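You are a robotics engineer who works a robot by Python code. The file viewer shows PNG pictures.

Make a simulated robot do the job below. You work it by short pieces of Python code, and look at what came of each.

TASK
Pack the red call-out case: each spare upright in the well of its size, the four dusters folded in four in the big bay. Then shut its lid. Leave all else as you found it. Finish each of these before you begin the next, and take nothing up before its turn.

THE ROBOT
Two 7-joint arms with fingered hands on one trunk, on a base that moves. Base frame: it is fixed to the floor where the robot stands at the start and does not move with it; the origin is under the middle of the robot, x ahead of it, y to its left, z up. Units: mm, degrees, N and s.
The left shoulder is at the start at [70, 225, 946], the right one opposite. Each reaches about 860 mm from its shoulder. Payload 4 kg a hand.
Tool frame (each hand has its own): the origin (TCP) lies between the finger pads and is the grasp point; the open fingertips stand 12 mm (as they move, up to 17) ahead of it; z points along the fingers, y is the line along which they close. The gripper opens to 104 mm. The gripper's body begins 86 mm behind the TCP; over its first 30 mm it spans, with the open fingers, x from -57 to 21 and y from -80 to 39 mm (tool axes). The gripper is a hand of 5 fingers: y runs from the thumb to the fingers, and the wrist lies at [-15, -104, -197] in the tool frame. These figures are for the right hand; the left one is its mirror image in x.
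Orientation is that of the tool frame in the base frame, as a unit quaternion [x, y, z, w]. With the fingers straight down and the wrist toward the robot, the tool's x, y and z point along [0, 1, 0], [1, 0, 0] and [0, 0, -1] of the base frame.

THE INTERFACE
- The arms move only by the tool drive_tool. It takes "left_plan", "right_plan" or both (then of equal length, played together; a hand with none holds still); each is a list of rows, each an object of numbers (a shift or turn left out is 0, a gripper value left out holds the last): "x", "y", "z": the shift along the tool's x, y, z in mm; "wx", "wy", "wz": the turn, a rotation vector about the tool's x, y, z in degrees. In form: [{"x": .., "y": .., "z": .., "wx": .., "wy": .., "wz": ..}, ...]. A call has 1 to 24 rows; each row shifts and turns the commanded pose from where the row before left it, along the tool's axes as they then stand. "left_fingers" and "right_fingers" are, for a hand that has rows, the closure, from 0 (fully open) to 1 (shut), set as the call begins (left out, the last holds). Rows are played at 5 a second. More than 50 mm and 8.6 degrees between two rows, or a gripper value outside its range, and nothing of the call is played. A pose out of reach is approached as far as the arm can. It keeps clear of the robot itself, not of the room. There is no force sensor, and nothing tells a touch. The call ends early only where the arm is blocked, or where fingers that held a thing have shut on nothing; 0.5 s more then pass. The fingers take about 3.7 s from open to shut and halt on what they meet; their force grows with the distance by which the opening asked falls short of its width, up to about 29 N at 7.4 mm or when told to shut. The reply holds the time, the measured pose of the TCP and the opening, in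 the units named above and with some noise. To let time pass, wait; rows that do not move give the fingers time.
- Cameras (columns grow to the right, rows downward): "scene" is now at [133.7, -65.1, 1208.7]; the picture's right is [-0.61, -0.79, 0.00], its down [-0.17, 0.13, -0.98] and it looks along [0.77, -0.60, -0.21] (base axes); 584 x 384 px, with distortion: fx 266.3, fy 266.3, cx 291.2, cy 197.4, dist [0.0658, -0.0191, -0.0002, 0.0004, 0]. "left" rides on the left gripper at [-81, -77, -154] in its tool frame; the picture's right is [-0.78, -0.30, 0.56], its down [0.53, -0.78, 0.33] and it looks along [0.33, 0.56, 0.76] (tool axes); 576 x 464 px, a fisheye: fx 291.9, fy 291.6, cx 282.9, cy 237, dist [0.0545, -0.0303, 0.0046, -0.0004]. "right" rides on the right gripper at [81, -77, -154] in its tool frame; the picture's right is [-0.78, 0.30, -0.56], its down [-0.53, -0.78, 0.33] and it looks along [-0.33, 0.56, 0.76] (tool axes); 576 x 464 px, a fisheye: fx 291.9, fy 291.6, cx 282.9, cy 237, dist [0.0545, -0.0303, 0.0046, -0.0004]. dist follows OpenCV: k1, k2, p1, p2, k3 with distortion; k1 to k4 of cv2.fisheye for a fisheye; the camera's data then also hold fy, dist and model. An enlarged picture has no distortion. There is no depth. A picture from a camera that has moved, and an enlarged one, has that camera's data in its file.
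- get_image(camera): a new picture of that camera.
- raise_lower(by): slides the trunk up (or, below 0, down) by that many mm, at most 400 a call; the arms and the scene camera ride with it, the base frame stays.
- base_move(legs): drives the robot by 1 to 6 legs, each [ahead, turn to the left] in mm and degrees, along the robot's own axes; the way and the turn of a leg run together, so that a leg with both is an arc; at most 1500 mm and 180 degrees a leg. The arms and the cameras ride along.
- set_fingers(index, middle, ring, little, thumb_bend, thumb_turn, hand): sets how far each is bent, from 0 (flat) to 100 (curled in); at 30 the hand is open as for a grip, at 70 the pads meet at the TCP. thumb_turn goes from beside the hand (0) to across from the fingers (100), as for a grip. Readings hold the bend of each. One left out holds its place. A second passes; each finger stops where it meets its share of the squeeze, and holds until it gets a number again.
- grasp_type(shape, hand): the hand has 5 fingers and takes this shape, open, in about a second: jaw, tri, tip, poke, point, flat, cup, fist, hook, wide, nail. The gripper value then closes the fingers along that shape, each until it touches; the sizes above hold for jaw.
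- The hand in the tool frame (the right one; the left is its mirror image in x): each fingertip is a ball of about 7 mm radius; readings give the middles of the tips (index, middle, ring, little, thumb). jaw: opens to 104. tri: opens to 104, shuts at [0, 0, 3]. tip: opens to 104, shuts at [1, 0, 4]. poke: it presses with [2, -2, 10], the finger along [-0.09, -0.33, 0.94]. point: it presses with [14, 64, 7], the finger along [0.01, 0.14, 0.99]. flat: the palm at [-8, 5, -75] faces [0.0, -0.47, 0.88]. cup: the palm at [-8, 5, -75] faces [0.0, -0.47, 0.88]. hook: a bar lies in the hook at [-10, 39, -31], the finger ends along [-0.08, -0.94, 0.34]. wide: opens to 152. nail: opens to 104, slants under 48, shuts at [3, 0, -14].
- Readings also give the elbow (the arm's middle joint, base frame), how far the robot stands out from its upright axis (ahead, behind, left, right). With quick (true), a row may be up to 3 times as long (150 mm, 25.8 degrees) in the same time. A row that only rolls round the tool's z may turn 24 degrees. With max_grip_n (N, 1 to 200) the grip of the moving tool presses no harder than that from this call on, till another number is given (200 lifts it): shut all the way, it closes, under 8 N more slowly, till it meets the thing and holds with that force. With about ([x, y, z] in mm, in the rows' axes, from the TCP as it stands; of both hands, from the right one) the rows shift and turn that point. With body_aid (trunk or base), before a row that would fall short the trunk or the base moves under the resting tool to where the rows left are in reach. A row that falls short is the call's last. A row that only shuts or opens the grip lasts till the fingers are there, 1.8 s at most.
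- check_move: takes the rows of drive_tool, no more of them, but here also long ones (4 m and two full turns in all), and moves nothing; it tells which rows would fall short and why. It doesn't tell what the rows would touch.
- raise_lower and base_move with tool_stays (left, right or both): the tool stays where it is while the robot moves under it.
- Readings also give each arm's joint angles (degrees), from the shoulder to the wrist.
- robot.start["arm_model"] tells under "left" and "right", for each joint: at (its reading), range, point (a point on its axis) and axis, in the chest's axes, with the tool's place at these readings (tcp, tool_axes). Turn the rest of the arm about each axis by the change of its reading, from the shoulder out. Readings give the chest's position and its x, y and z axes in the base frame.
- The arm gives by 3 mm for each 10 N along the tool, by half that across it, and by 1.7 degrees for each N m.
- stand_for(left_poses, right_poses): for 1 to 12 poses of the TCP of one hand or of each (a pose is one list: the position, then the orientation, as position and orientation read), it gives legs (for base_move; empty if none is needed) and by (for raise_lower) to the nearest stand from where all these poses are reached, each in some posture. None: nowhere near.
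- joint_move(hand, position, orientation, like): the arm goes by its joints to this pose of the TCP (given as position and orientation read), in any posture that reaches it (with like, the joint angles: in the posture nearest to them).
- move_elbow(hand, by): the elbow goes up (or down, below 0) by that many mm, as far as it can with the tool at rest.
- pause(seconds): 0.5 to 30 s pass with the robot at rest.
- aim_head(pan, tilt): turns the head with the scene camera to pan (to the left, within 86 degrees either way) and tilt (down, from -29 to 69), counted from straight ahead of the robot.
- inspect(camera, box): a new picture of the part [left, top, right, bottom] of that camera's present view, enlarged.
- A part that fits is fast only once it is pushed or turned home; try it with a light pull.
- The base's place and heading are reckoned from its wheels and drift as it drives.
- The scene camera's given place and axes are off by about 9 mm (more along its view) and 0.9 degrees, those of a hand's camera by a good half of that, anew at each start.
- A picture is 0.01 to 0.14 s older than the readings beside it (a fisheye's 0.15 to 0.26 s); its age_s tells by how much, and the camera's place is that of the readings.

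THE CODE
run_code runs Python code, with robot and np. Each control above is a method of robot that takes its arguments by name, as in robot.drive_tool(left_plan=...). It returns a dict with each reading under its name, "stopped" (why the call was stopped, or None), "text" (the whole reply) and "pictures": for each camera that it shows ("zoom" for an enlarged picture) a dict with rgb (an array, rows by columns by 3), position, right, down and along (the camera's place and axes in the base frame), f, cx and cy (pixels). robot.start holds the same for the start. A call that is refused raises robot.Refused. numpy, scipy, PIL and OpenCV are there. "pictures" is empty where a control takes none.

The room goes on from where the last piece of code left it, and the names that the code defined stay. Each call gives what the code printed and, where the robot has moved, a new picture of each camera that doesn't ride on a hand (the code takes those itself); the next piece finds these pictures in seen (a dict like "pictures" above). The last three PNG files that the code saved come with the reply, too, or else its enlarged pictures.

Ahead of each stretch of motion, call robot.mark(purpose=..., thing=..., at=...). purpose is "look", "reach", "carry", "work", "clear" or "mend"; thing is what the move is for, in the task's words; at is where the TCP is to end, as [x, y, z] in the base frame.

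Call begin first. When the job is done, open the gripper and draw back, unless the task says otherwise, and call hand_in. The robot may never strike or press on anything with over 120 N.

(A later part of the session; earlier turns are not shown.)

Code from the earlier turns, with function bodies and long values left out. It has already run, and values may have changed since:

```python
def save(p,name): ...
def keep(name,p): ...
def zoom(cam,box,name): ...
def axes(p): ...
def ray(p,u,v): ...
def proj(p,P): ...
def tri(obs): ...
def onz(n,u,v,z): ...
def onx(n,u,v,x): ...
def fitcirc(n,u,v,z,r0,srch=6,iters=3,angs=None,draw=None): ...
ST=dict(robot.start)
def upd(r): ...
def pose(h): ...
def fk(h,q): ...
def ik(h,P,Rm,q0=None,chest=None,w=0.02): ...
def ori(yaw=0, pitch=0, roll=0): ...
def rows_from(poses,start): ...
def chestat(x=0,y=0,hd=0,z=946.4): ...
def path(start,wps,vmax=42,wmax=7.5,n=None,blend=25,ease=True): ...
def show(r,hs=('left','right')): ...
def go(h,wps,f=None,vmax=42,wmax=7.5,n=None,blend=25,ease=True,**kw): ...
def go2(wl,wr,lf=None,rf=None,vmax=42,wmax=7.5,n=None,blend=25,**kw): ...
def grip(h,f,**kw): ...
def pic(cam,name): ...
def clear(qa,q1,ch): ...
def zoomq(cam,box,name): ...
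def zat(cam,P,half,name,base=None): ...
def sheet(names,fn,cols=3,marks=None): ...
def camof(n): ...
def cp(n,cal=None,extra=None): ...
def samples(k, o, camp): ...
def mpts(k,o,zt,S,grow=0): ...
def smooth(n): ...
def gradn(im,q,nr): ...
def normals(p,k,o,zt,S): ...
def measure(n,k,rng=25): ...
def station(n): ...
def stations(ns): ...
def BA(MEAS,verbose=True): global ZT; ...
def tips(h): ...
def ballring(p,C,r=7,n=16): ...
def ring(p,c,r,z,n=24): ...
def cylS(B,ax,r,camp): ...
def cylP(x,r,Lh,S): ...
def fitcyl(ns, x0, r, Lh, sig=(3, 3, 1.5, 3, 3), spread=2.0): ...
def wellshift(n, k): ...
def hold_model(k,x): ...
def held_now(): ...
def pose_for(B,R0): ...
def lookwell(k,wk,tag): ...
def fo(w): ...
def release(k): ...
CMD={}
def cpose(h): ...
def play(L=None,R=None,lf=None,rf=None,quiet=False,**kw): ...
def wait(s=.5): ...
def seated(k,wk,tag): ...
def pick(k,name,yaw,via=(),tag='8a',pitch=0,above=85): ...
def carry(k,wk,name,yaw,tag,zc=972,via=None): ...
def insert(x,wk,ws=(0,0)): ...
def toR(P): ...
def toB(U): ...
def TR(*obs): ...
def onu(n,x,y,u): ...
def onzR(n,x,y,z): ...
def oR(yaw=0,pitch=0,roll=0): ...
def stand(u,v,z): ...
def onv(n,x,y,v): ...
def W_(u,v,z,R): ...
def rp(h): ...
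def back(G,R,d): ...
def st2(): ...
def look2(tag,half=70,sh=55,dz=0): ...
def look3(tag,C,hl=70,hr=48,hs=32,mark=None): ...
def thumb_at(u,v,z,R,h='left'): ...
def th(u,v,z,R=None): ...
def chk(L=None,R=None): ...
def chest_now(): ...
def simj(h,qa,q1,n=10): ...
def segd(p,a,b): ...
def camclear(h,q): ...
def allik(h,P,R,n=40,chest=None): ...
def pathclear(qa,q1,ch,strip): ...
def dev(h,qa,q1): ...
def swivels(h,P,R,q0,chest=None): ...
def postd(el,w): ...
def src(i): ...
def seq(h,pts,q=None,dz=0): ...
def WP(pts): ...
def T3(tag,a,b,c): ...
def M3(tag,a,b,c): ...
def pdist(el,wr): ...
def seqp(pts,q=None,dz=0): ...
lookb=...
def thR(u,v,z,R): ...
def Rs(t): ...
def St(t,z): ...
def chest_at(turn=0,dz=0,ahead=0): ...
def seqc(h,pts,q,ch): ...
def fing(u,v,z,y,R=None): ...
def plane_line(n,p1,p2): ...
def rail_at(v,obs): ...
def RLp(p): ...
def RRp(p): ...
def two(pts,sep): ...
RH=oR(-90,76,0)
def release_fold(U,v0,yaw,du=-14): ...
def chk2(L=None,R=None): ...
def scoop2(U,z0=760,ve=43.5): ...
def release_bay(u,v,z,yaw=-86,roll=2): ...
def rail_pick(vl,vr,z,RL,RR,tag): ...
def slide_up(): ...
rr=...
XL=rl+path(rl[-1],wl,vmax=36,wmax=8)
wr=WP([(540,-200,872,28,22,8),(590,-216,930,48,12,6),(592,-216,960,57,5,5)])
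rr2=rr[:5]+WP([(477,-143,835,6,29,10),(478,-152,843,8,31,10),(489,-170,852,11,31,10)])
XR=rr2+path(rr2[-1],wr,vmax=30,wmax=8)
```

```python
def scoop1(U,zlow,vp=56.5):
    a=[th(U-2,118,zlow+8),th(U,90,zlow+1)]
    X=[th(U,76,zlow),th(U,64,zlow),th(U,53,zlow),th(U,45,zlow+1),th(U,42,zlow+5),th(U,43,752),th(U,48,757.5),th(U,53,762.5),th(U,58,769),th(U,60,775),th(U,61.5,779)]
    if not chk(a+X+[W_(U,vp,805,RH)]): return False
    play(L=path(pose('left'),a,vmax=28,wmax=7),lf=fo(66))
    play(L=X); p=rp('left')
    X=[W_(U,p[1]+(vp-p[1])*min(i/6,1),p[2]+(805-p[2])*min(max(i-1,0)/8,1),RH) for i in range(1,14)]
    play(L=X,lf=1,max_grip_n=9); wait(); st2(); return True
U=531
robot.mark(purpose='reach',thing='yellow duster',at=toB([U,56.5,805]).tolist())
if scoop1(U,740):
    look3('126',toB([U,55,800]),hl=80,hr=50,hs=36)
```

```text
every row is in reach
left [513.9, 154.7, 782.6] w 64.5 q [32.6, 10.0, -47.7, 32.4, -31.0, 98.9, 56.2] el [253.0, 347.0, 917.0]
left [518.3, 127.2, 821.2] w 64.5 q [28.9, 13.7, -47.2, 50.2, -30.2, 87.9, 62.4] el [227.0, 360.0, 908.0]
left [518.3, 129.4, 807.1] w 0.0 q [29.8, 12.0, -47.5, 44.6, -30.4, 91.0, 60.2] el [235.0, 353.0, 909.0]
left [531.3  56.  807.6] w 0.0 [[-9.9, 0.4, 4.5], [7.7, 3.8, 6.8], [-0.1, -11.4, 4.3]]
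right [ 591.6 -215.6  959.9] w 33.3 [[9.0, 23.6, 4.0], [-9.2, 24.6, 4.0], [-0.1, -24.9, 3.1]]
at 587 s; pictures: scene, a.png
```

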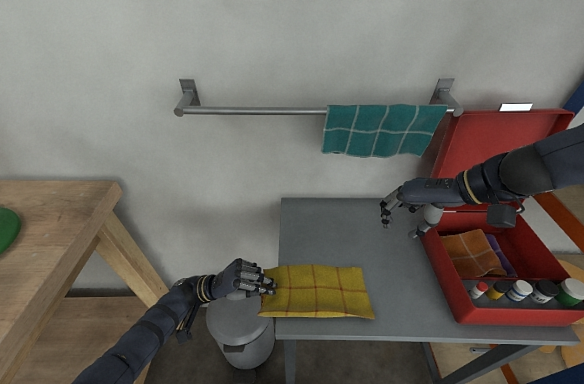

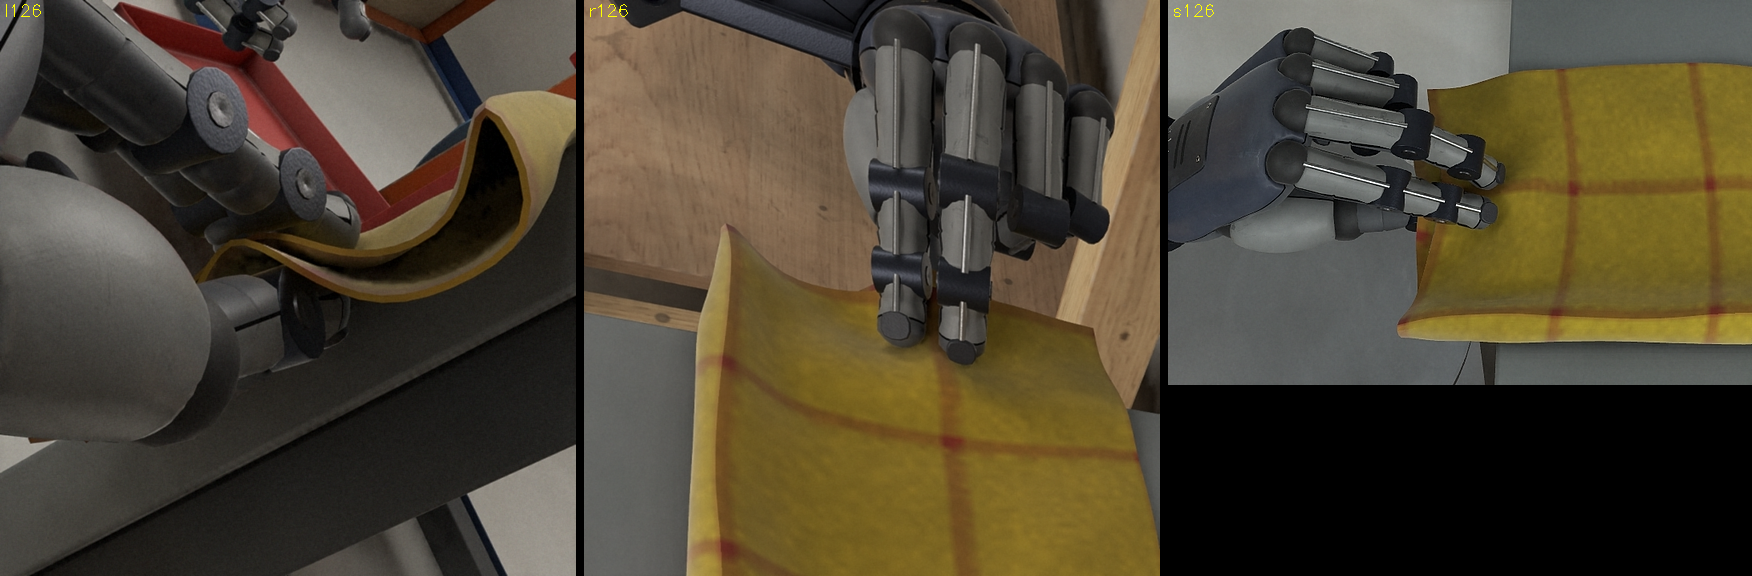

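```python
robot.mark(purpose='work',thing='yellow duster',at=toB([U,-24,830]).tolist())
a=WP([(U,85,833,-90,64),(U,114,876,-90,46),(U,131,908,-90,35)])
b=WP([(U,75,910,-90,18),(U,30,890,-90,-5),(U,2,860,-90,-20),(U,-10,840,-90,-29),(U,-24,831,-90,-35),(U-14,-78,845,-90,-13)])
if chk(a+b):
    go('left',a,vmax=18,wmax=6); wait(); st2()
    look3('127',toB([535,25,830]),hl=130,hr=80,hs=55)
```

```text
every row is in reach
left [507.5, 203.4, 906.7] w 0.0 q [45.3, 41.5, -56.9, 93.6, -53.7, 62.2, 102.3] el [200.0, 501.0, 1011.0]
left [530.8 130.5 906.5] w 0.0 [[-9.0, 0.9, 4.4], [8.6, 3.3, 4.2], [-0.8, -10.0, 4.0]]
right [ 591.9 -215.6  959.8] w 33.3 [[9.0, 23.6, 4.0], [-9.2, 24.6, 4.0], [-0.1, -24.9, 3.1]]
at 590 s; pictures: scene, a.png
```

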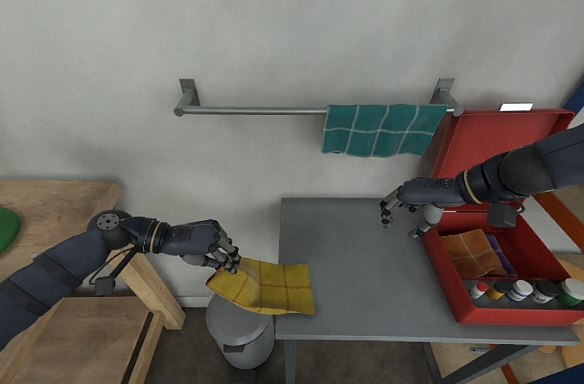

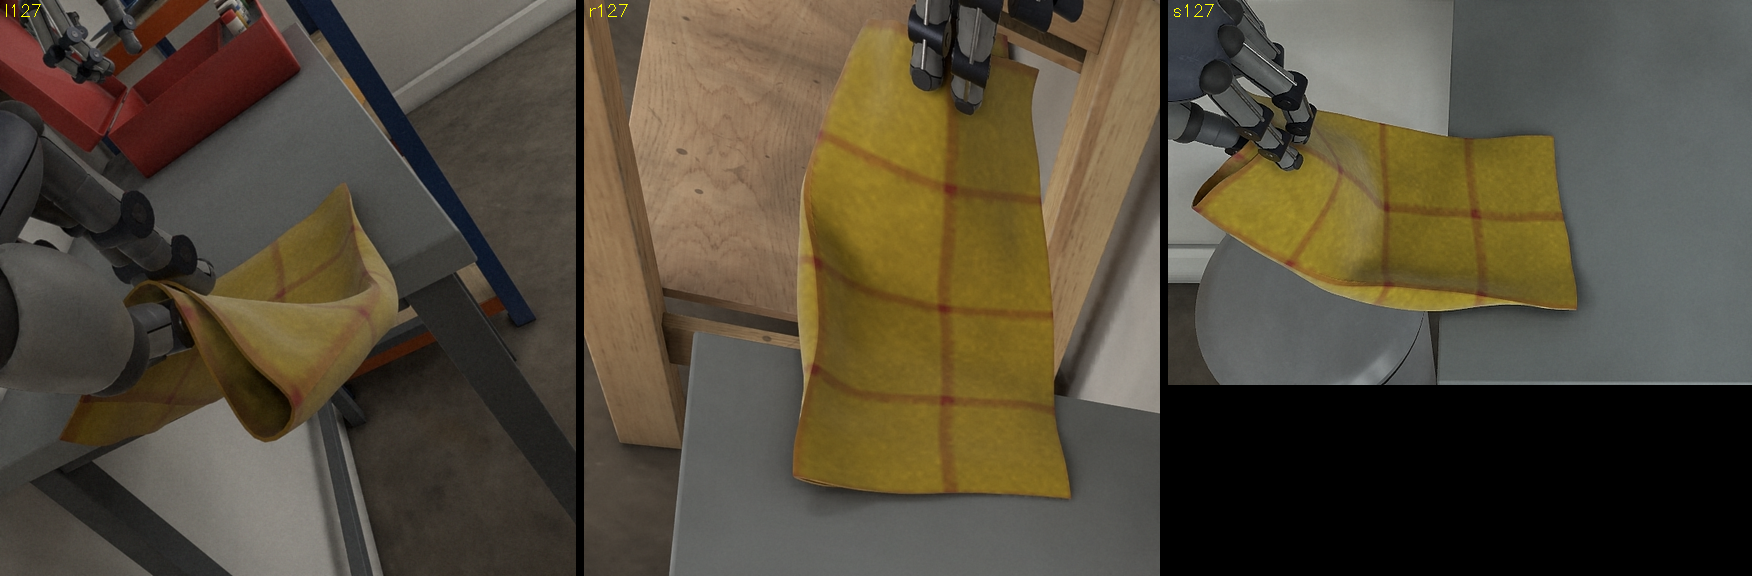

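```python
print('hem',M3('127',None,(486,497),(385,137)),'c1',M3('127',(346,185),(209,475),(409,309)),'mid',M3('127',(277,243),(366,492),(394,216)),'cross',M3('127',(281,295),(363,401),(308,214)),M3('127',None,(359,309),(217,209)))
b=WP([(U,78,908,-89,18),(U+1,30,890,-88,-5),(U+2,2,860,-87,-20),(U+2,-10,840,-87,-29)])
X=release_fold(U+2,-26,-87)
print(chk2(b+X))
```

```text
hem ([598.0, -32.0, 798.0], [0.3, 0.3]) c1 ([473.0, -41.0, 808.0], [0.7, 0.2, 0.6]) mid ([537.0, -36.0, 799.0], [2.2, 0.8, 1.5]) cross ([538.0, 22.0, 800.0], [0.8, 0.5, 0.4]) ([539.0, 82.0, 806.0], [0.1, 0.1])
(True, 'every row is in reach\n')
at 590 s; pictures: scene
```

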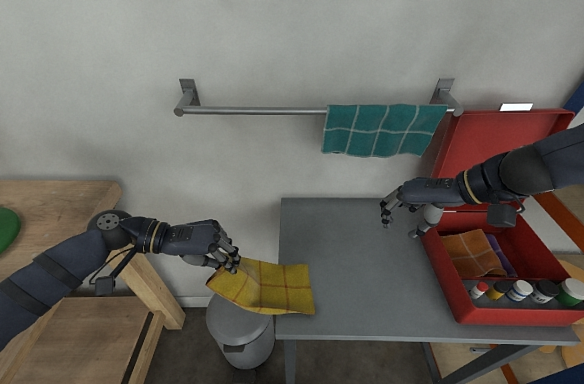

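```python
b=WP([(U,78,908,-89,18),(U+1,30,890,-88,-5),(U+3,4,860,-87,-20),(U+4,-6,840,-86,-29)])
go('left',b,vmax=18,wmax=6); wait(); st2()
look3('128',toB([535,15,810]),hl=140,hr=65,hs=45)
```

```text
left [529.6, 67.8, 840.5] w 0.0 q [74.9, 0.9, -93.8, 84.3, -102.6, 76.8, 166.3] el [395.0, 337.0, 1098.0]
left [534.   -6.2 840.5] w 0.0 [[-9.0, 0.9, 4.4], [8.6, 3.3, 4.2], [-0.8, -10.0, 4.0]]
right [ 591.8 -215.7  959.8] w 33.3 [[9.0, 23.6, 4.0], [-9.2, 24.6, 4.0], [-0.1, -24.9, 3.1]]
at 594 s; pictures: scene, a.png
```

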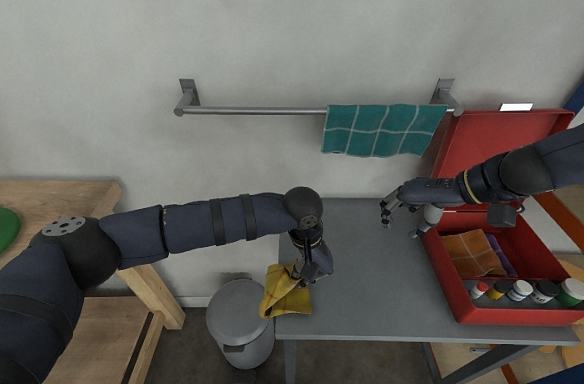

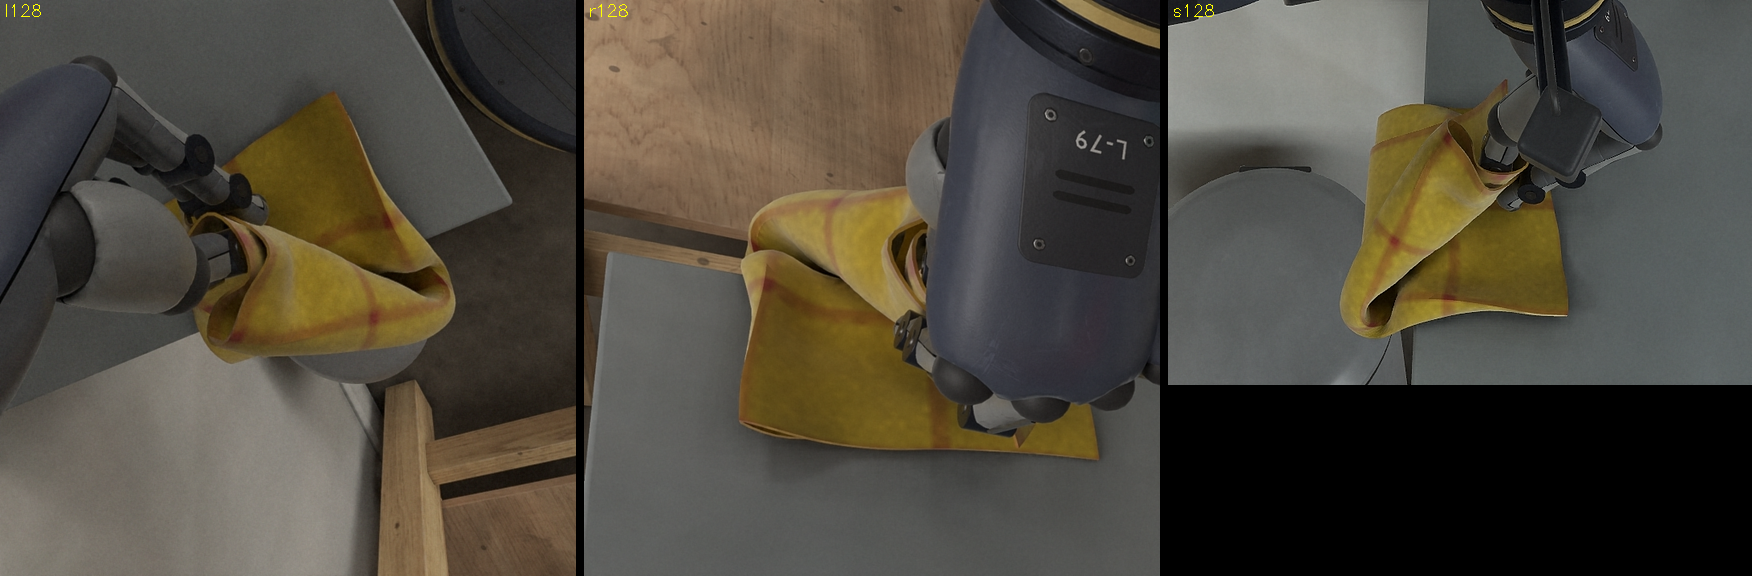

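```python
print('c1',M3('128',(335,93),(157,421),(400,316)),'hem',onzR('r128',514,458,799).round())
print('wing dot',M3('128',(237,337),None,(279,141)),'dot2',M3('128',(374,317),(252,203),(226,241)),'mouth',M3('128',(222,358),None,(287,120)),'far corner',M3('128',None,None,(338,80)) if 0 else '')
print('apex near',M3('128',(452,300),(170,215),(176,305)))
print(toR(tips('left')).round())
C=toB([530,10,835]);zat('left',C,90,'la');zat('right',C,55,'ra');zat('scene',C,30,'sa');sheet(['la','ra','sa'],'a.png',3)
```

```text
c1 ([474.0, -34.0, 808.0], [0.9, 0.3, 0.8]) hem [598. -27. 799.]
wing dot ([533.0, 26.0, 875.0], [0.2, 0.2]) dot2 ([501.0, 53.0, 831.0], [0.7, 0.3, 0.5]) mouth ([530.0, 22.0, 897.0], [1.8, 1.8]) far corner 
apex near ([478.0, 76.0, 796.0], [4.3, 2.2, 6.4])
[[525.  -5. 836.]
 [543.  -6. 835.]
 [560. -32. 900.]
 [572. -31. 905.]
 [532.   4. 842.]]
at 594 s; pictures: a.png
```

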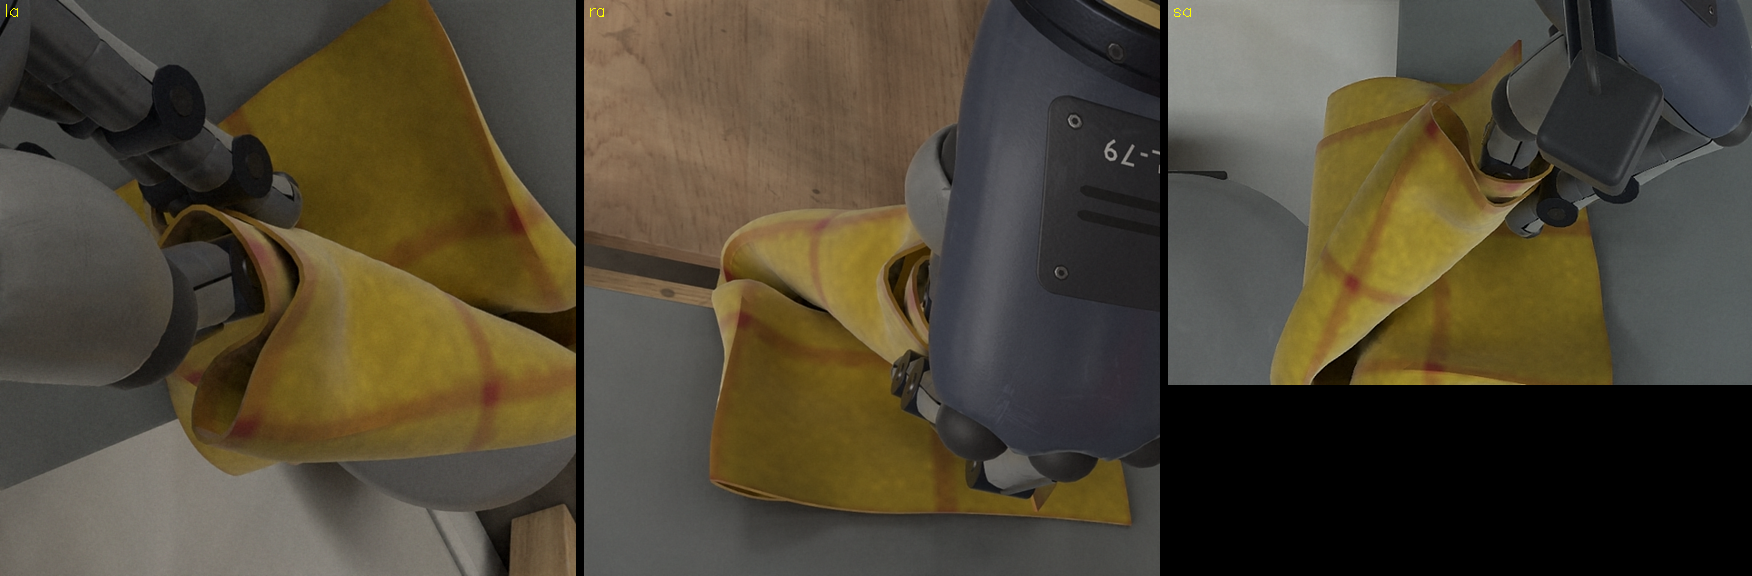

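```python
X=WP([(535,-8,835,-87,-31),(535,-10,832,-87,-34),(535,-11,832,-87,-34),(534,-13,832,-87,-33),(532,-16,832,-88,-31),(528,-21,831,-88,-28),(520,-26,830,-89,-25),(511,-31,830,-90,-22),(501,-36,830,-91,-20),(490,-41,830,-92,-18),(479,-47,830,-93,-16),(470,-55,831,-94,-15),(465,-65,835,-95,-14),(464,-74,848,-95,-12)])
if chk(X):
    play(L=X[:2])
    robot.mark(purpose='clear',thing='yellow duster',at=X[-1][0].tolist())
    play(L=X[2:],lf=fo(30)); wait(1); st2()
    look3('129',toB([535,15,805]),hl=120,hr=65,hs=45)
```

```text
every row is in reach
left [532.1, 64.1, 832.5] w 0.0 q [74.1, -3.5, -94.7, 79.5, -104.4, 80.8, 165.2] el [400.0, 313.0, 1094.0]
left [469.9, -8.1, 847.6] w 31.2 q [64.6, 3.2, -86.7, 97.9, -108.8, 70.9, 164.8] el [372.0, 343.0, 1044.0]
left [463.9 -73.6 847.2] w 31.2 [[-8.6, 21.7, 4.0], [8.0, 22.1, 3.7], [0.7, -22.8, 3.6]]
right [ 591.9 -215.7  959.8] w 33.3 [[9.0, 23.6, 4.0], [-9.2, 24.6, 4.0], [-0.1, -24.9, 3.1]]
at 598 s; pictures: scene, a.png
```

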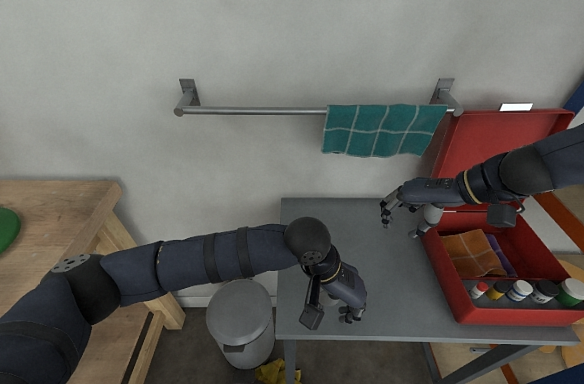

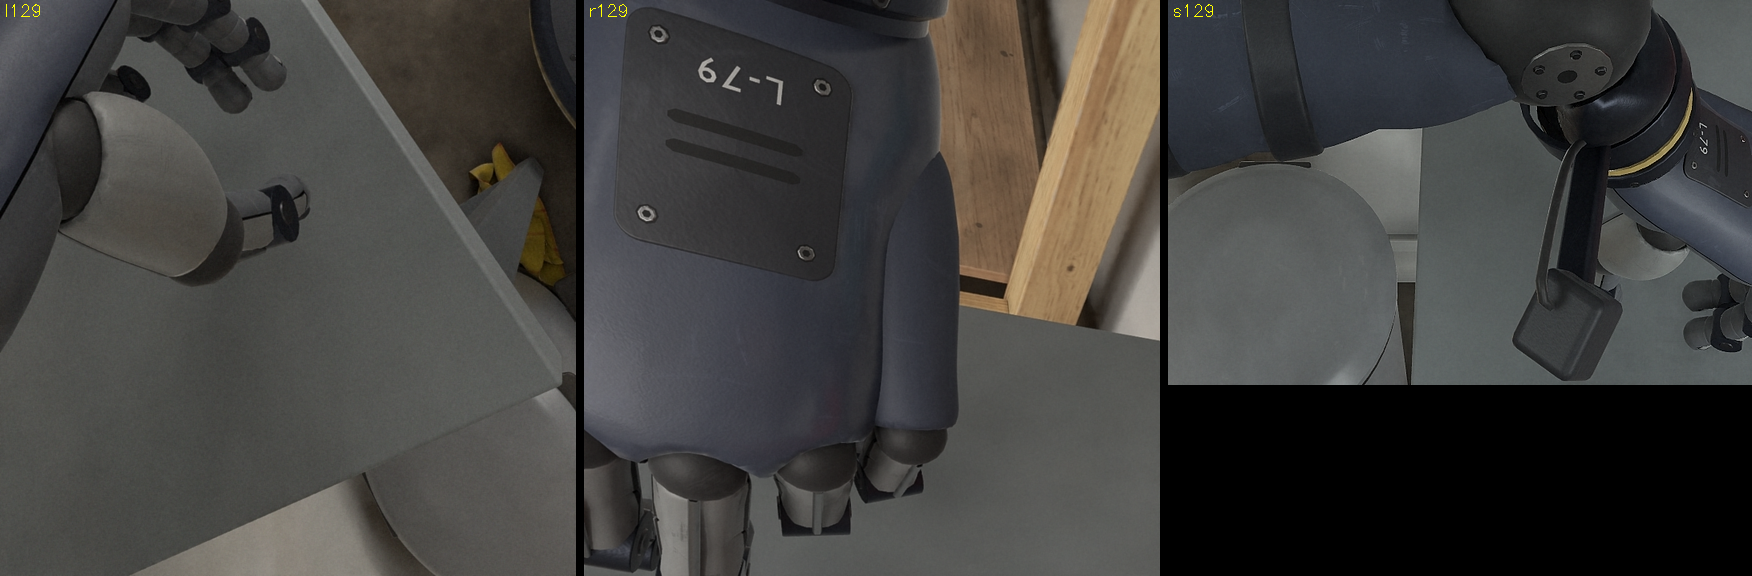

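```python
robot.mark(purpose='look',thing='yellow duster',at=pose('left')[0].tolist())
r=upd(robot.aim_head(pan=-5,tilt=66)); wait()
pic('scene','s130'); pic('left','l130')
P=onzR('s130',285,275,15); print(P)
zat('scene',toB([480,60,15]),45,'sa'); zat('left',toB([480,60,15]),55,'la'); sheet(['s130','sa','la'],'a.png',3)
print(ST['trunk travel left (down, up)'])
```

```text
[394.9  72.   15. ]
[-681.0, 259.0]
at 600 s; pictures: scene, s130.png, l130.png, a.png
```

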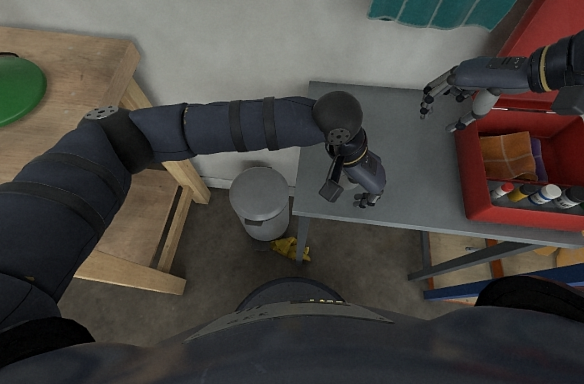

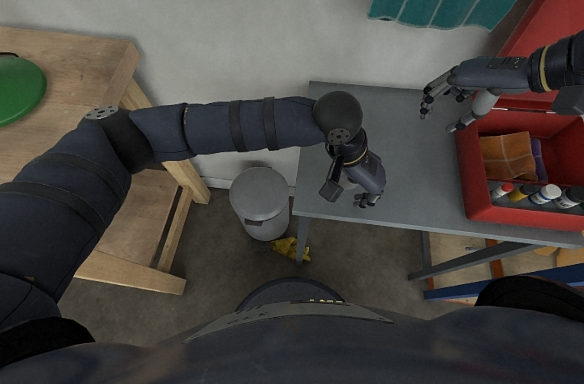

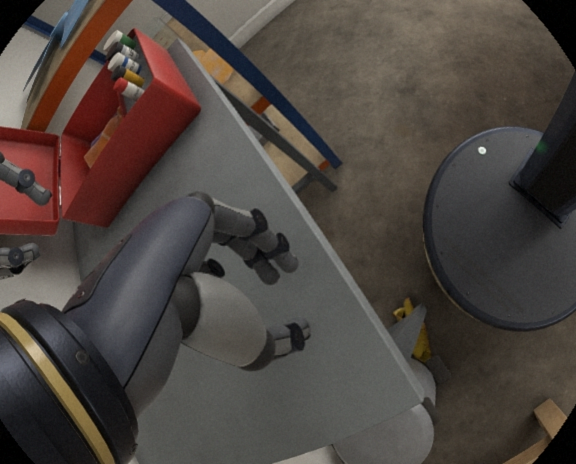

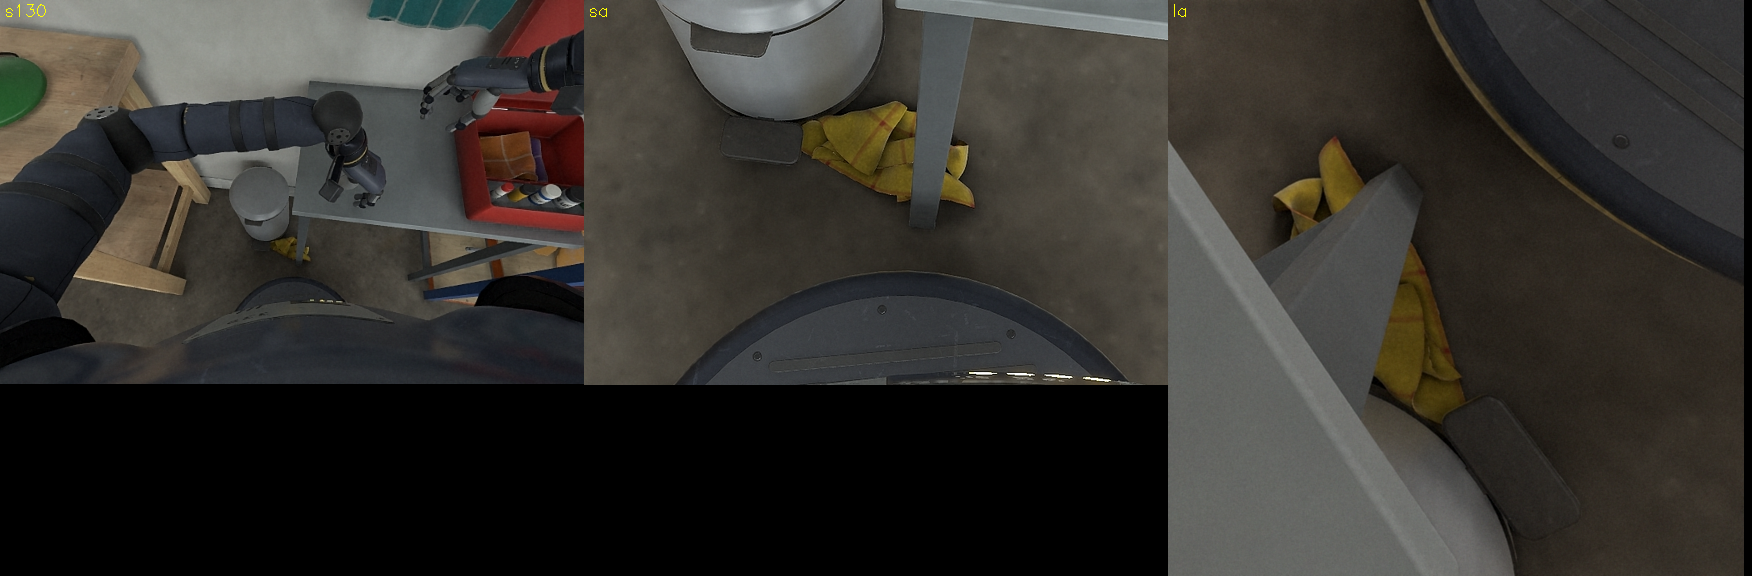

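```python
print('cloth tip',TR(('sa',390,206),('la',168,138)),'2nd',TR(('sa',384,145),('la',107,197)),'left end',TR(('sa',222,128),('la',275,420)))
print('flap tip',TR(('sa',289,175),('la',255,290)))
print('leg foot',onzR('sa',326,228,0).round(),onzR('sa',351,230,0).round(),onzR('la',230,163,0).round(),onzR('la',256,188,0).round())
for p in [(218,130),(222,152),(265,180),(315,200),(390,205),(384,145),(332,112),(315,100),(270,110)]: print(p,onzR('sa',*p,10).round())
print('pedal',[TR(('sa',*a),('la',*b))[0] for a,b in [((217,121),(275,425)),((214,163),(325,395)),((137,155),(413,510))]])
print('bin base',[onzR('sa',*p,0).round() for p in [(105,75),(150,110),(200,120),(250,108),(285,75),(300,35)]])
print('bench legs',onzR('s130',183,294,0).round(),onzR('s130',205,204,0).round(),'bench corner',onzR('s130',136,42,885).round())
print('table right leg',onzR('s130',410,279,0).round(),'post',onzR('s130',426,295,0).round())
sheet(['l71','l77'],'b.png',2) if 0 else None
zat('scene',toB([620,130,250]),50,'sb'); zat('scene',toB([520,560,200]),110,'sc'); sheet(['sb','sc','l99'],'a.png',3)
```

```text
cloth tip (array([474.6, -43. ,  35.5]), [0.3, 0.3]) 2nd (array([544.6, -29.1,  33.3]), [0.5, 0.5]) left end (array([532.3, 158.5,  70.8]), [1.3, 1.3])
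flap tip (array([484.2,  75.1,  94.6]), [2.4, 2.4])
leg foot [447.  26.   0.] [448.  -3.   0.] [450.  -2.   0.] [446.  24.   0.]
(218, 130) [543. 168.  10.]
(222, 152) [517. 160.  10.]
(265, 180) [491. 104.  10.]
(315, 200) [475.  43.  10.]
(390, 205) [481. -44.  10.]
(384, 145) [550. -30.  10.]
(332, 112) [582.  36.  10.]
(315, 100) [594.  58.  10.]
(270, 110) [575. 110.  10.]
pedal [array([536. , 162.6,  75.7]), array([495.1, 162.9,  51.1]), array([497.7, 256.2,  24.3])]
bin base [array([596., 318.,   0.]), array([559., 256.,   0.]), array([555., 193.,   0.]), array([577., 135.,   0.]), array([624.,  99.,   0.]), array([677.,  87.,   0.])]
bench legs [253. 543.   0.] [718. 562.   0.] bench corner [808. 491. 885.]
table right leg [ 459. -532.    0.] post [ 396. -601.    0.]
at 600 s; pictures: a.png
```

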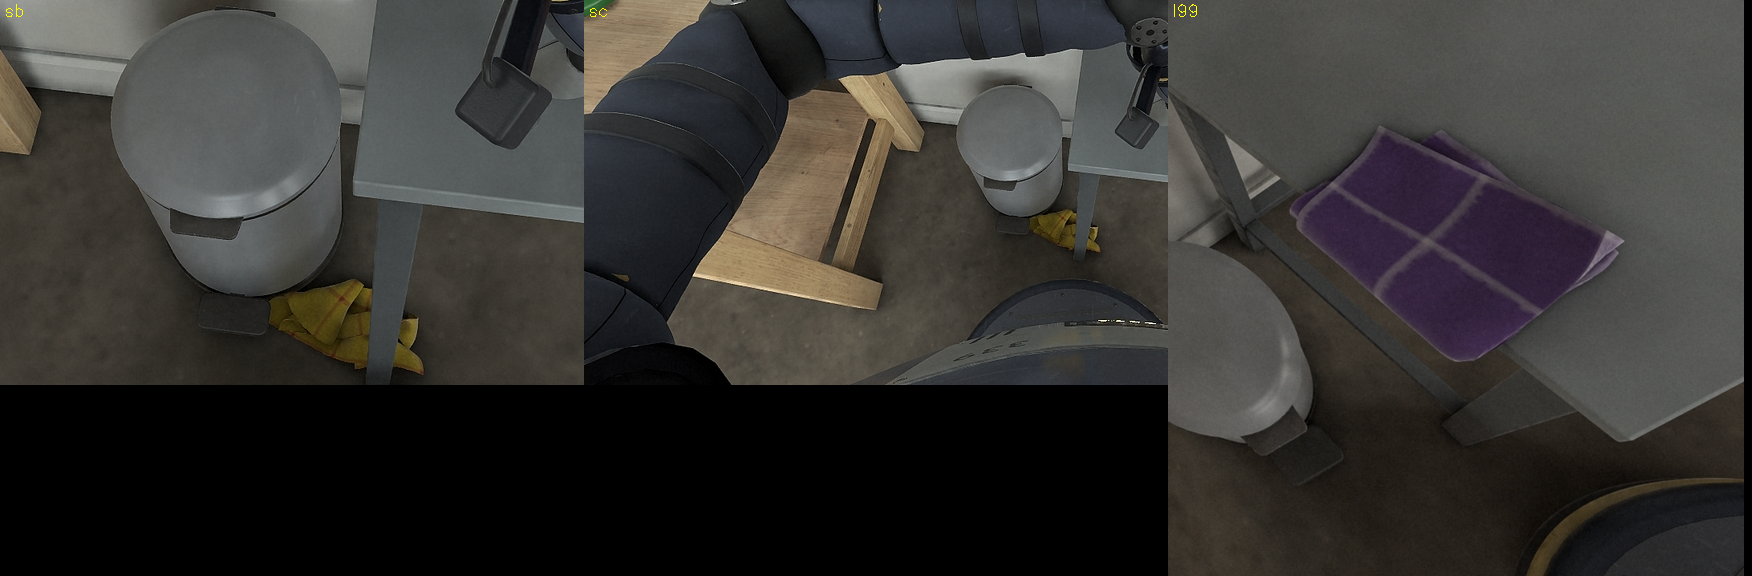

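```python
print('tab',TR(('sb',172,236),('l99',86,456)),TR(('sb',238,240),('l99',139,432)))
print('pedal',TR(('sb',198,330),('l99',132,485)),TR(('sb',268,335),('l99',176,457)))
for z in (380,420,460):
    P=np.array([onzR('sb',*p,z) for p in [(111,110),(230,10),(341,110),(225,218)]]); print(z,P.round().tolist())
print('stretcher',onv('l99',283,412,12).round(),onv('l99',85,228,12).round(),onv('l99',190,320,12).round())
print('leg foot l99',onzR('l99',297,445,0).round())
ch=chest_at(0,-626)
print('left pick'); seqc('left',[(430,130,175,-40,10),(490,105,110,-40,10),(528,88,25,-40,10)],[40,30,-60,90,40,-40,40],ch)
print('right stow'); seqc('right',[(340,-330,830,20,10),(330,-340,860,0,30)],[0,25,0,110,0,-40,0],chest_at(0,0))
seqc('right',[(520,-230,960,45,5),(420,-280,940,30,8),(350,-320,850,20,10)],ST['right_joint angles'],chest_at(0,0))
```

```text
tab (array([533. , 252.9, 304.7]), [1.5, 1.5]) (array([526.5, 178. , 338.1]), [3.3, 3.3])
pedal (array([494.1, 249.8,  36.1]), [3.4, 3.4]) (array([499.7, 165.2,  18.6]), [2.2, 2.2])
380 [[640.0, 326.0, 380.0], [776.0, 222.0, 380.0], [670.0, 85.0, 380.0], [537.0, 186.0, 380.0]]
420 [[623.0, 314.0, 420.0], [753.0, 214.0, 420.0], [652.0, 82.0, 420.0], [524.0, 179.0, 420.0]]
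460 [[606.0, 301.0, 460.0], [730.0, 206.0, 460.0], [634.0, 79.0, 460.0], [511.0, 172.0, 460.0]]
stretcher [484.  12.  74.] [778.  12. 138.] [606.  12. 152.]
leg foot l99 [451.  25.   0.]
left pick
[430. 130. 175.] q [ 27.  53. -70. 132.  21. -46.  30.] e 0.0 el [173. 494. 371.] wr [335. 230. 351.] post 
[490. 105. 110.] q [ 30.  41. -73. 113.  21. -40.  26.] e 0.0 el [213. 452. 334.] wr [395. 205. 286.] post 
[528.  88.  25.] q [ 30.  31. -76.  92.  21. -28.  22.] e 0.0 el [238. 406. 306.] wr [433. 188. 201.] post 
right stow
[ 340. -330.  830.] q [-66.  -2.  50. 141.  79. -52. -52.] e 0.0 el [ -72. -280. 1039.] wr [ 216. -391. 1006.] post 267
[ 330. -340.  860.] q [-66. -23.  52. 138. 105. -42. -78.] e 5.9 el [ -79. -159. 1048.] wr [ 145. -363.  979.] post 336
[ 520. -230.  960.] q [-17. 147. -31. 140. 100.  24.   5.] e 0.1 el [ 351. -377. 1439.] wr [ 445. -326. 1147.] post 224
[ 420. -280.  940.] q [-17. 141. -63. 144.  87.  46.   1.] e 30.9 el [ 341. -411. 1419.] wr [ 338. -401. 1108.] post 192
[ 350. -320.  850.] q [-25. 114. -78. 144. 103.  65. -36.] e 3.1 el [ 335. -504. 1289.] wr [ 226. -385. 1023.] post 107
at 600 s; pictures: none, as the robot has not moved
```

```python
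robot.mark(purpose='mend',thing='yellow duster',at=toB([520,90,25]).tolist())
wl=WP([(475,-55,895,-94,-8),(535,110,925,-85,28),(575,165,900,-55,30),(610,165,875,-30,25)])
ch=chest_at(0,-681,-215)
seqc('left',[(400,120,194,-30,25),(480,100,110,-30,25),(520,90,25,-30,25)],[40,30,-60,90,40,-40,40],ch)
if chk(wl):
    go('left',wl,f=fo(60),vmax=40,wmax=8)
    r=upd(robot.base_move(legs=[[-215,0]])); CMD.clear(); show(r); print(r['robot x, y, heading'],toR(np.array(r['chest position'])).round(),r['stands out'])
    wait(); st2(); print(toR(tips('right')).round(),toR(tips('left')).round(),toR(np.array(r['right_elbow'])).round(),toR(np.array(r['left_elbow'])).round())
```

```text
[400. 120. 194.] q [ 40.  45. -61. 114.  30. -35.  29.] e 0.0 el [ 26. 434. 322.] wr [253. 222. 329.] post 
[480. 100. 110.] q [ 44.  31. -68.  86.  32. -22.  22.] e 0.0 el [ 83. 378. 298.] wr [333. 202. 245.] post 
[520.  90.  25.] q [ 48.  20. -81.  60.  37.  -4.  22.] e 0.0 el [127. 324. 296.] wr [373. 192. 160.] post 
every row is in reach
left [581.8, 248.2, 874.8] w 58.8 q [15.6, 24.0, -25.8, 113.3, -141.6, 53.1, 172.5] el [141.0, 395.0, 897.0]
left [377.7, 174.3, 875.5] w 58.8 q [15.6, 24.0, -25.8, 113.4, -141.5, 53.1, 172.4] el [-62.0, 322.0, 897.0]
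right [411.7, -205.0, 960.4] w 33.3 q [-26.1, 139.5, -15.6, 119.4, 44.1, 23.2, 59.6] el [234.0, -416.0, 1400.0]
[-101.3, -67.6, 20.0] [-111.  -52. 1186.] [580.0, 270.0, 420.0, 520.0]
left [398.7 120.5 875. ] w 58.8 [[-9.8, 37.7, 3.4], [8.0, 36.5, 4.6], [0.0, -38.0, 3.6]]
right [ 379.9 -259.9  960. ] w 33.3 [[9.0, 23.6, 4.0], [-9.2, 24.6, 4.0], [-0.1, -24.9, 3.1]]
[[ 385. -235.  959.]
 [ 401. -244.  957.]
 [ 398. -286. 1013.]
 [ 407. -294. 1018.]
 [ 366. -280.  955.]] [[425.  94. 888.]
 [433. 110. 886.]
 [386. 157. 922.]
 [389. 169. 929.]
 [370. 137. 856.]] [ 174. -445. 1400.] [-17. 327. 897.]
at 606 s; pictures: scene
```

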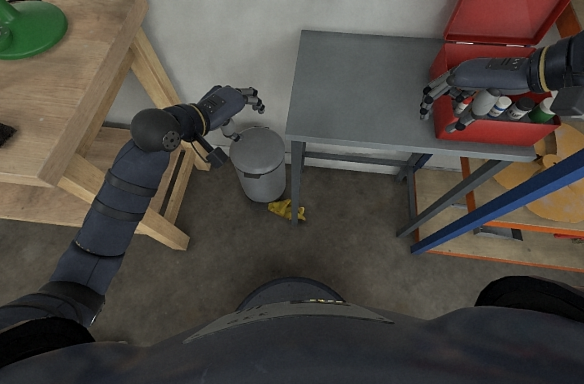

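```python
wr=WP([(335,-262,975,52,8,5)])
if chk(None,wr):
    go('right',wr,vmax=20); P,R=pose('right'); print([toR(P+R.apply(p)).round().tolist() for p in [(-58,45,-70),(-58,45,-100),(-20,45,0),(-58,-20,-129)]])
    r=upd(robot.raise_lower(by=-400)); CMD.clear(); show(r)
    upd(robot.aim_head(pan=0,tilt=52)); wait(); st2()
    pic('scene','s131'); zat('left',toB([520,80,30]),90,'la'); zat('scene',toB([520,60,30]),36,'sa'); sheet(['la','sa'],'a.png',2)
```

```text
every row is in reach
right [368.7, -212.5, 975.1] w 33.3 q [-10.6, 132.3, -24.7, 130.9, 41.7, 14.3, 59.3] el [181.0, -469.0, 1395.0]
[[408.0, -274.0, 1045.0], [407.0, -279.0, 1075.0], [379.0, -239.0, 980.0], [366.0, -334.0, 1095.0]]
left [378.6, 174.6, 475.3] w 58.8 q [15.7, 24.0, -25.8, 113.4, -141.6, 53.1, 172.5] el [-62.0, 322.0, 498.0]
right [368.9, -212.3, 575.5] w 33.3 q [-10.8, 132.6, -24.6, 130.8, 42.0, 14.5, 59.1] el [181.0, -467.0, 996.0]
left [399.1 120.2 474.8] w 58.8 [[-9.8, 37.7, 3.4], [8.0, 36.5, 4.6], [0.0, -38.0, 3.6]]
right [ 335.8 -261.6  575.2] w 33.3 [[9.0, 23.6, 4.0], [-9.2, 24.6, 4.0], [-0.1, -24.9, 3.1]]
at 615 s; pictures: scene, s131.png, a.png
```

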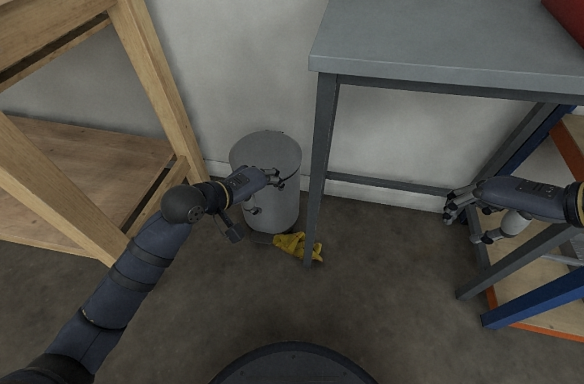

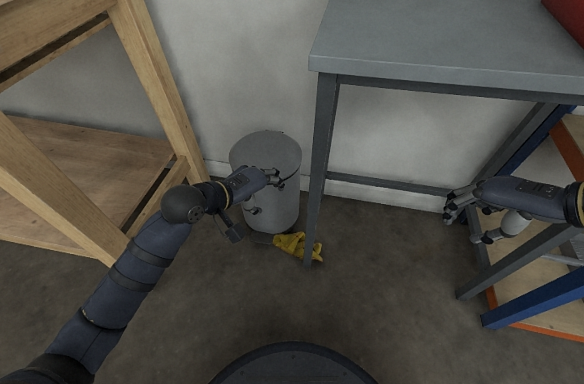

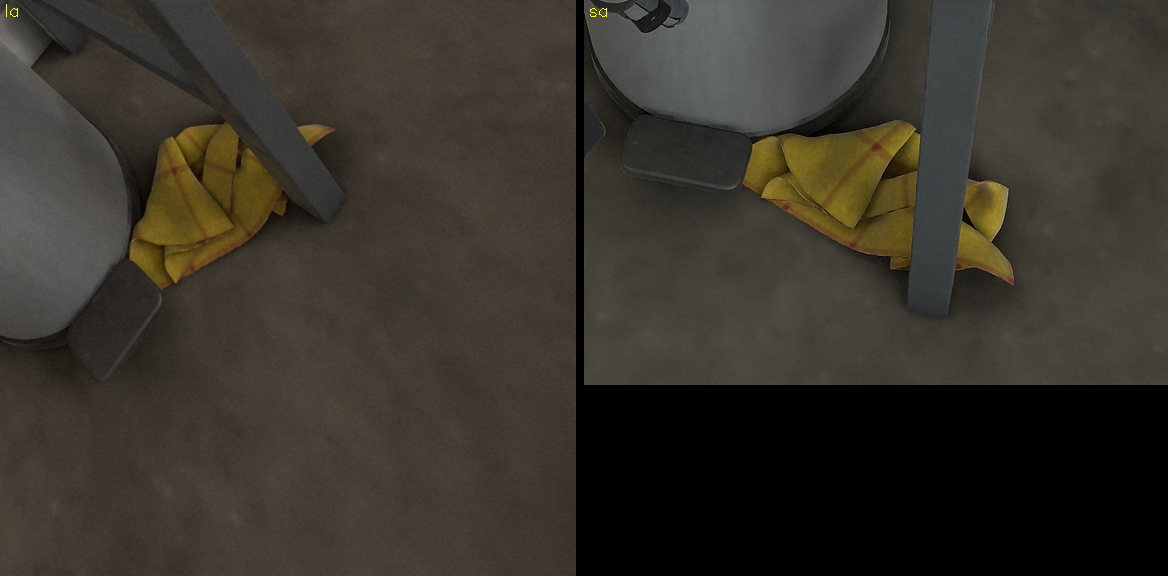

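```python
r=upd(robot.raise_lower(by=-275)); CMD.clear(); show(r); wait(); st2()
C=toB([520,60,25])
lookb('132',C,hl=95,hr=55,hs=42,g=0.6)
print(toR(np.array(ST['chest position'])))
```

```text
left [378.6, 174.7, 200.7] w 58.8 q [15.7, 24.0, -25.8, 113.4, -141.6, 53.2, 172.5] el [-62.0, 322.0, 223.0]
right [368.7, -212.9, 300.7] w 33.3 q [-10.7, 132.6, -24.8, 130.8, 41.6, 14.6, 59.4] el [181.0, -468.0, 721.0]
left [399.1 120.2 200.4] w 58.8 [[-9.8, 37.7, 3.4], [8.0, 36.5, 4.6], [0.0, -38.0, 3.6]]
right [ 335.6 -262.2  300.5] w 33.3 [[9.0, 23.6, 4.0], [-9.2, 24.6, 4.0], [-0.1, -24.9, 3.1]]
[-109.41  -51.37  511.4 ]
at 619 s; pictures: scene, a.png
```

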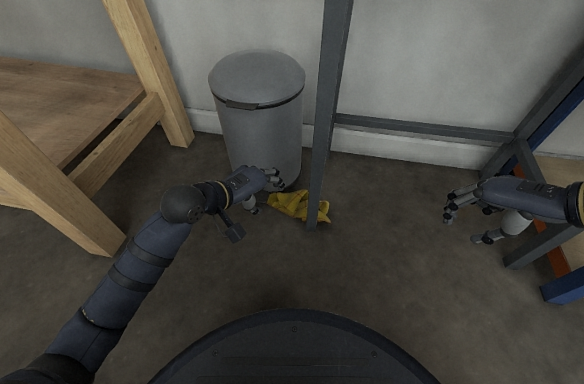

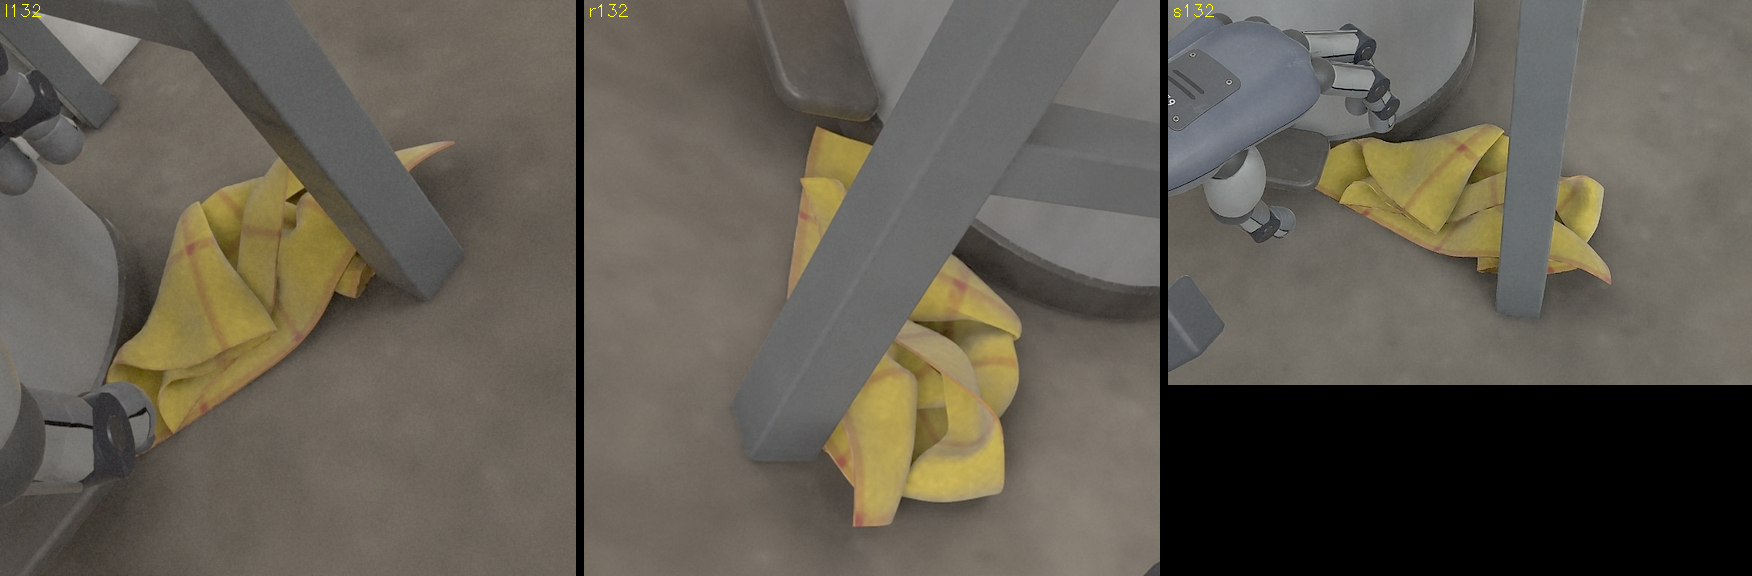

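```python
print('A',M3('132',(176,432),(218,178),(172,201)),'B',M3('132',None,(233,128),(148,190)),'flap',M3('132',(276,329),None,(270,232)),'flap top',M3('132',(197,202),(437,335),(330,124)),'left fold',M3('132',(114,358),None,(196,139)))
print('dot1',M3('132',(205,408),(222,215),(199,213)),'dot2',M3('132',(298,337),None,(270,249)),'tip',M3('132',(455,142),(270,526),(442,283)))
print('leg',onzR('l132',428,301,0).round(),onzR('l132',462,256,0).round(),onzR('r132',165,460,0).round(),onzR('s132',329,316,0).round(),onzR('s132',372,318,0).round())
C=toB([515,120,20]); lookb('133',C,hl=55,hr=26,hs=19,g=0.6)
```

```text
A ([510.0, 153.0, 4.0], [1.8, 0.8, 1.2]) B ([514.0, 171.0, 16.0], [4.8, 4.8]) flap ([498.0, 80.0, 6.0], [0.1, 0.1]) flap top ([582.0, 50.0, 29.0], [3.2, 0.7, 3.8]) left fold ([553.0, 146.0, 26.0], [0.4, 0.4])
dot1 ([508.0, 133.0, -0.0], [0.8, 1.3, 0.5]) dot2 ([484.0, 76.0, 7.0], [0.2, 0.2]) tip ([474.0, -44.0, 18.0], [0.8, 0.6, 1.0])
leg [447.  28.   0.] [447.   2.   0.] [448.  -1.   0.] [444.  27.  -0.] [448.  -1.   0.]
at 619 s; pictures: a.png
```

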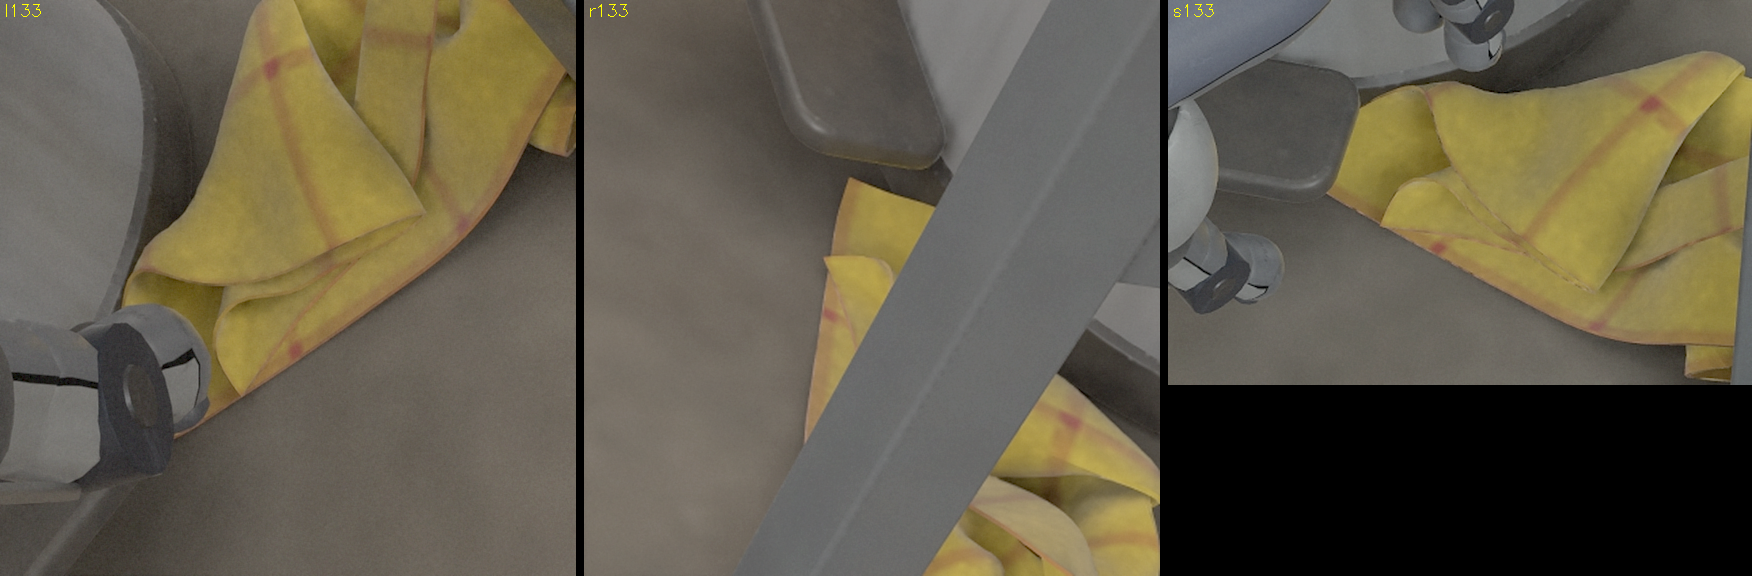

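```python
wr=WP([(390,-160,190,42,18,3),(440,-68,95,35,22,0)])
seq('right',wr+WP([(480,-27,17,35,22)]))
if chk(None,wr+WP([(480,-27,17,35,22)])):
    go('right',wr,f=fo(40),vmax=28); wait(); st2(); print(toR(np.array(ST['right_elbow'])).round())
    C=toB([485,-25,15]); lookb('134',C,hl=36,hr=50,hs=16,g=0.6)
```

```text
[ 390. -160.  190.] q [-66. 121.  22. 126. -27. -29. 124.] e 0.1 el [ 230. -493.  567.] wr [ 286. -284.  344.]
[440. -68.  95.] q [-66. 147.  18. 116. -24. -31. 147.] e 93.1 el [ 300. -373.  608.] wr [ 337. -223.  339.]
[480. -27.  17.] q [-66. 147.  19. 111. -25. -24. 148.] e 182.1 el [ 300. -372.  608.] wr [ 361. -223.  343.]
right hand would fall short: row 2, 3 (row 2: joint 1, 2 at its end (1 is at the shoulder); short by 105.0 mm and 7.0 degrees; another posture of the arm reaches the last pose; with body_aid the robot looks for a place from which the rows are in reach)
at 619 s; pictures: scene
```

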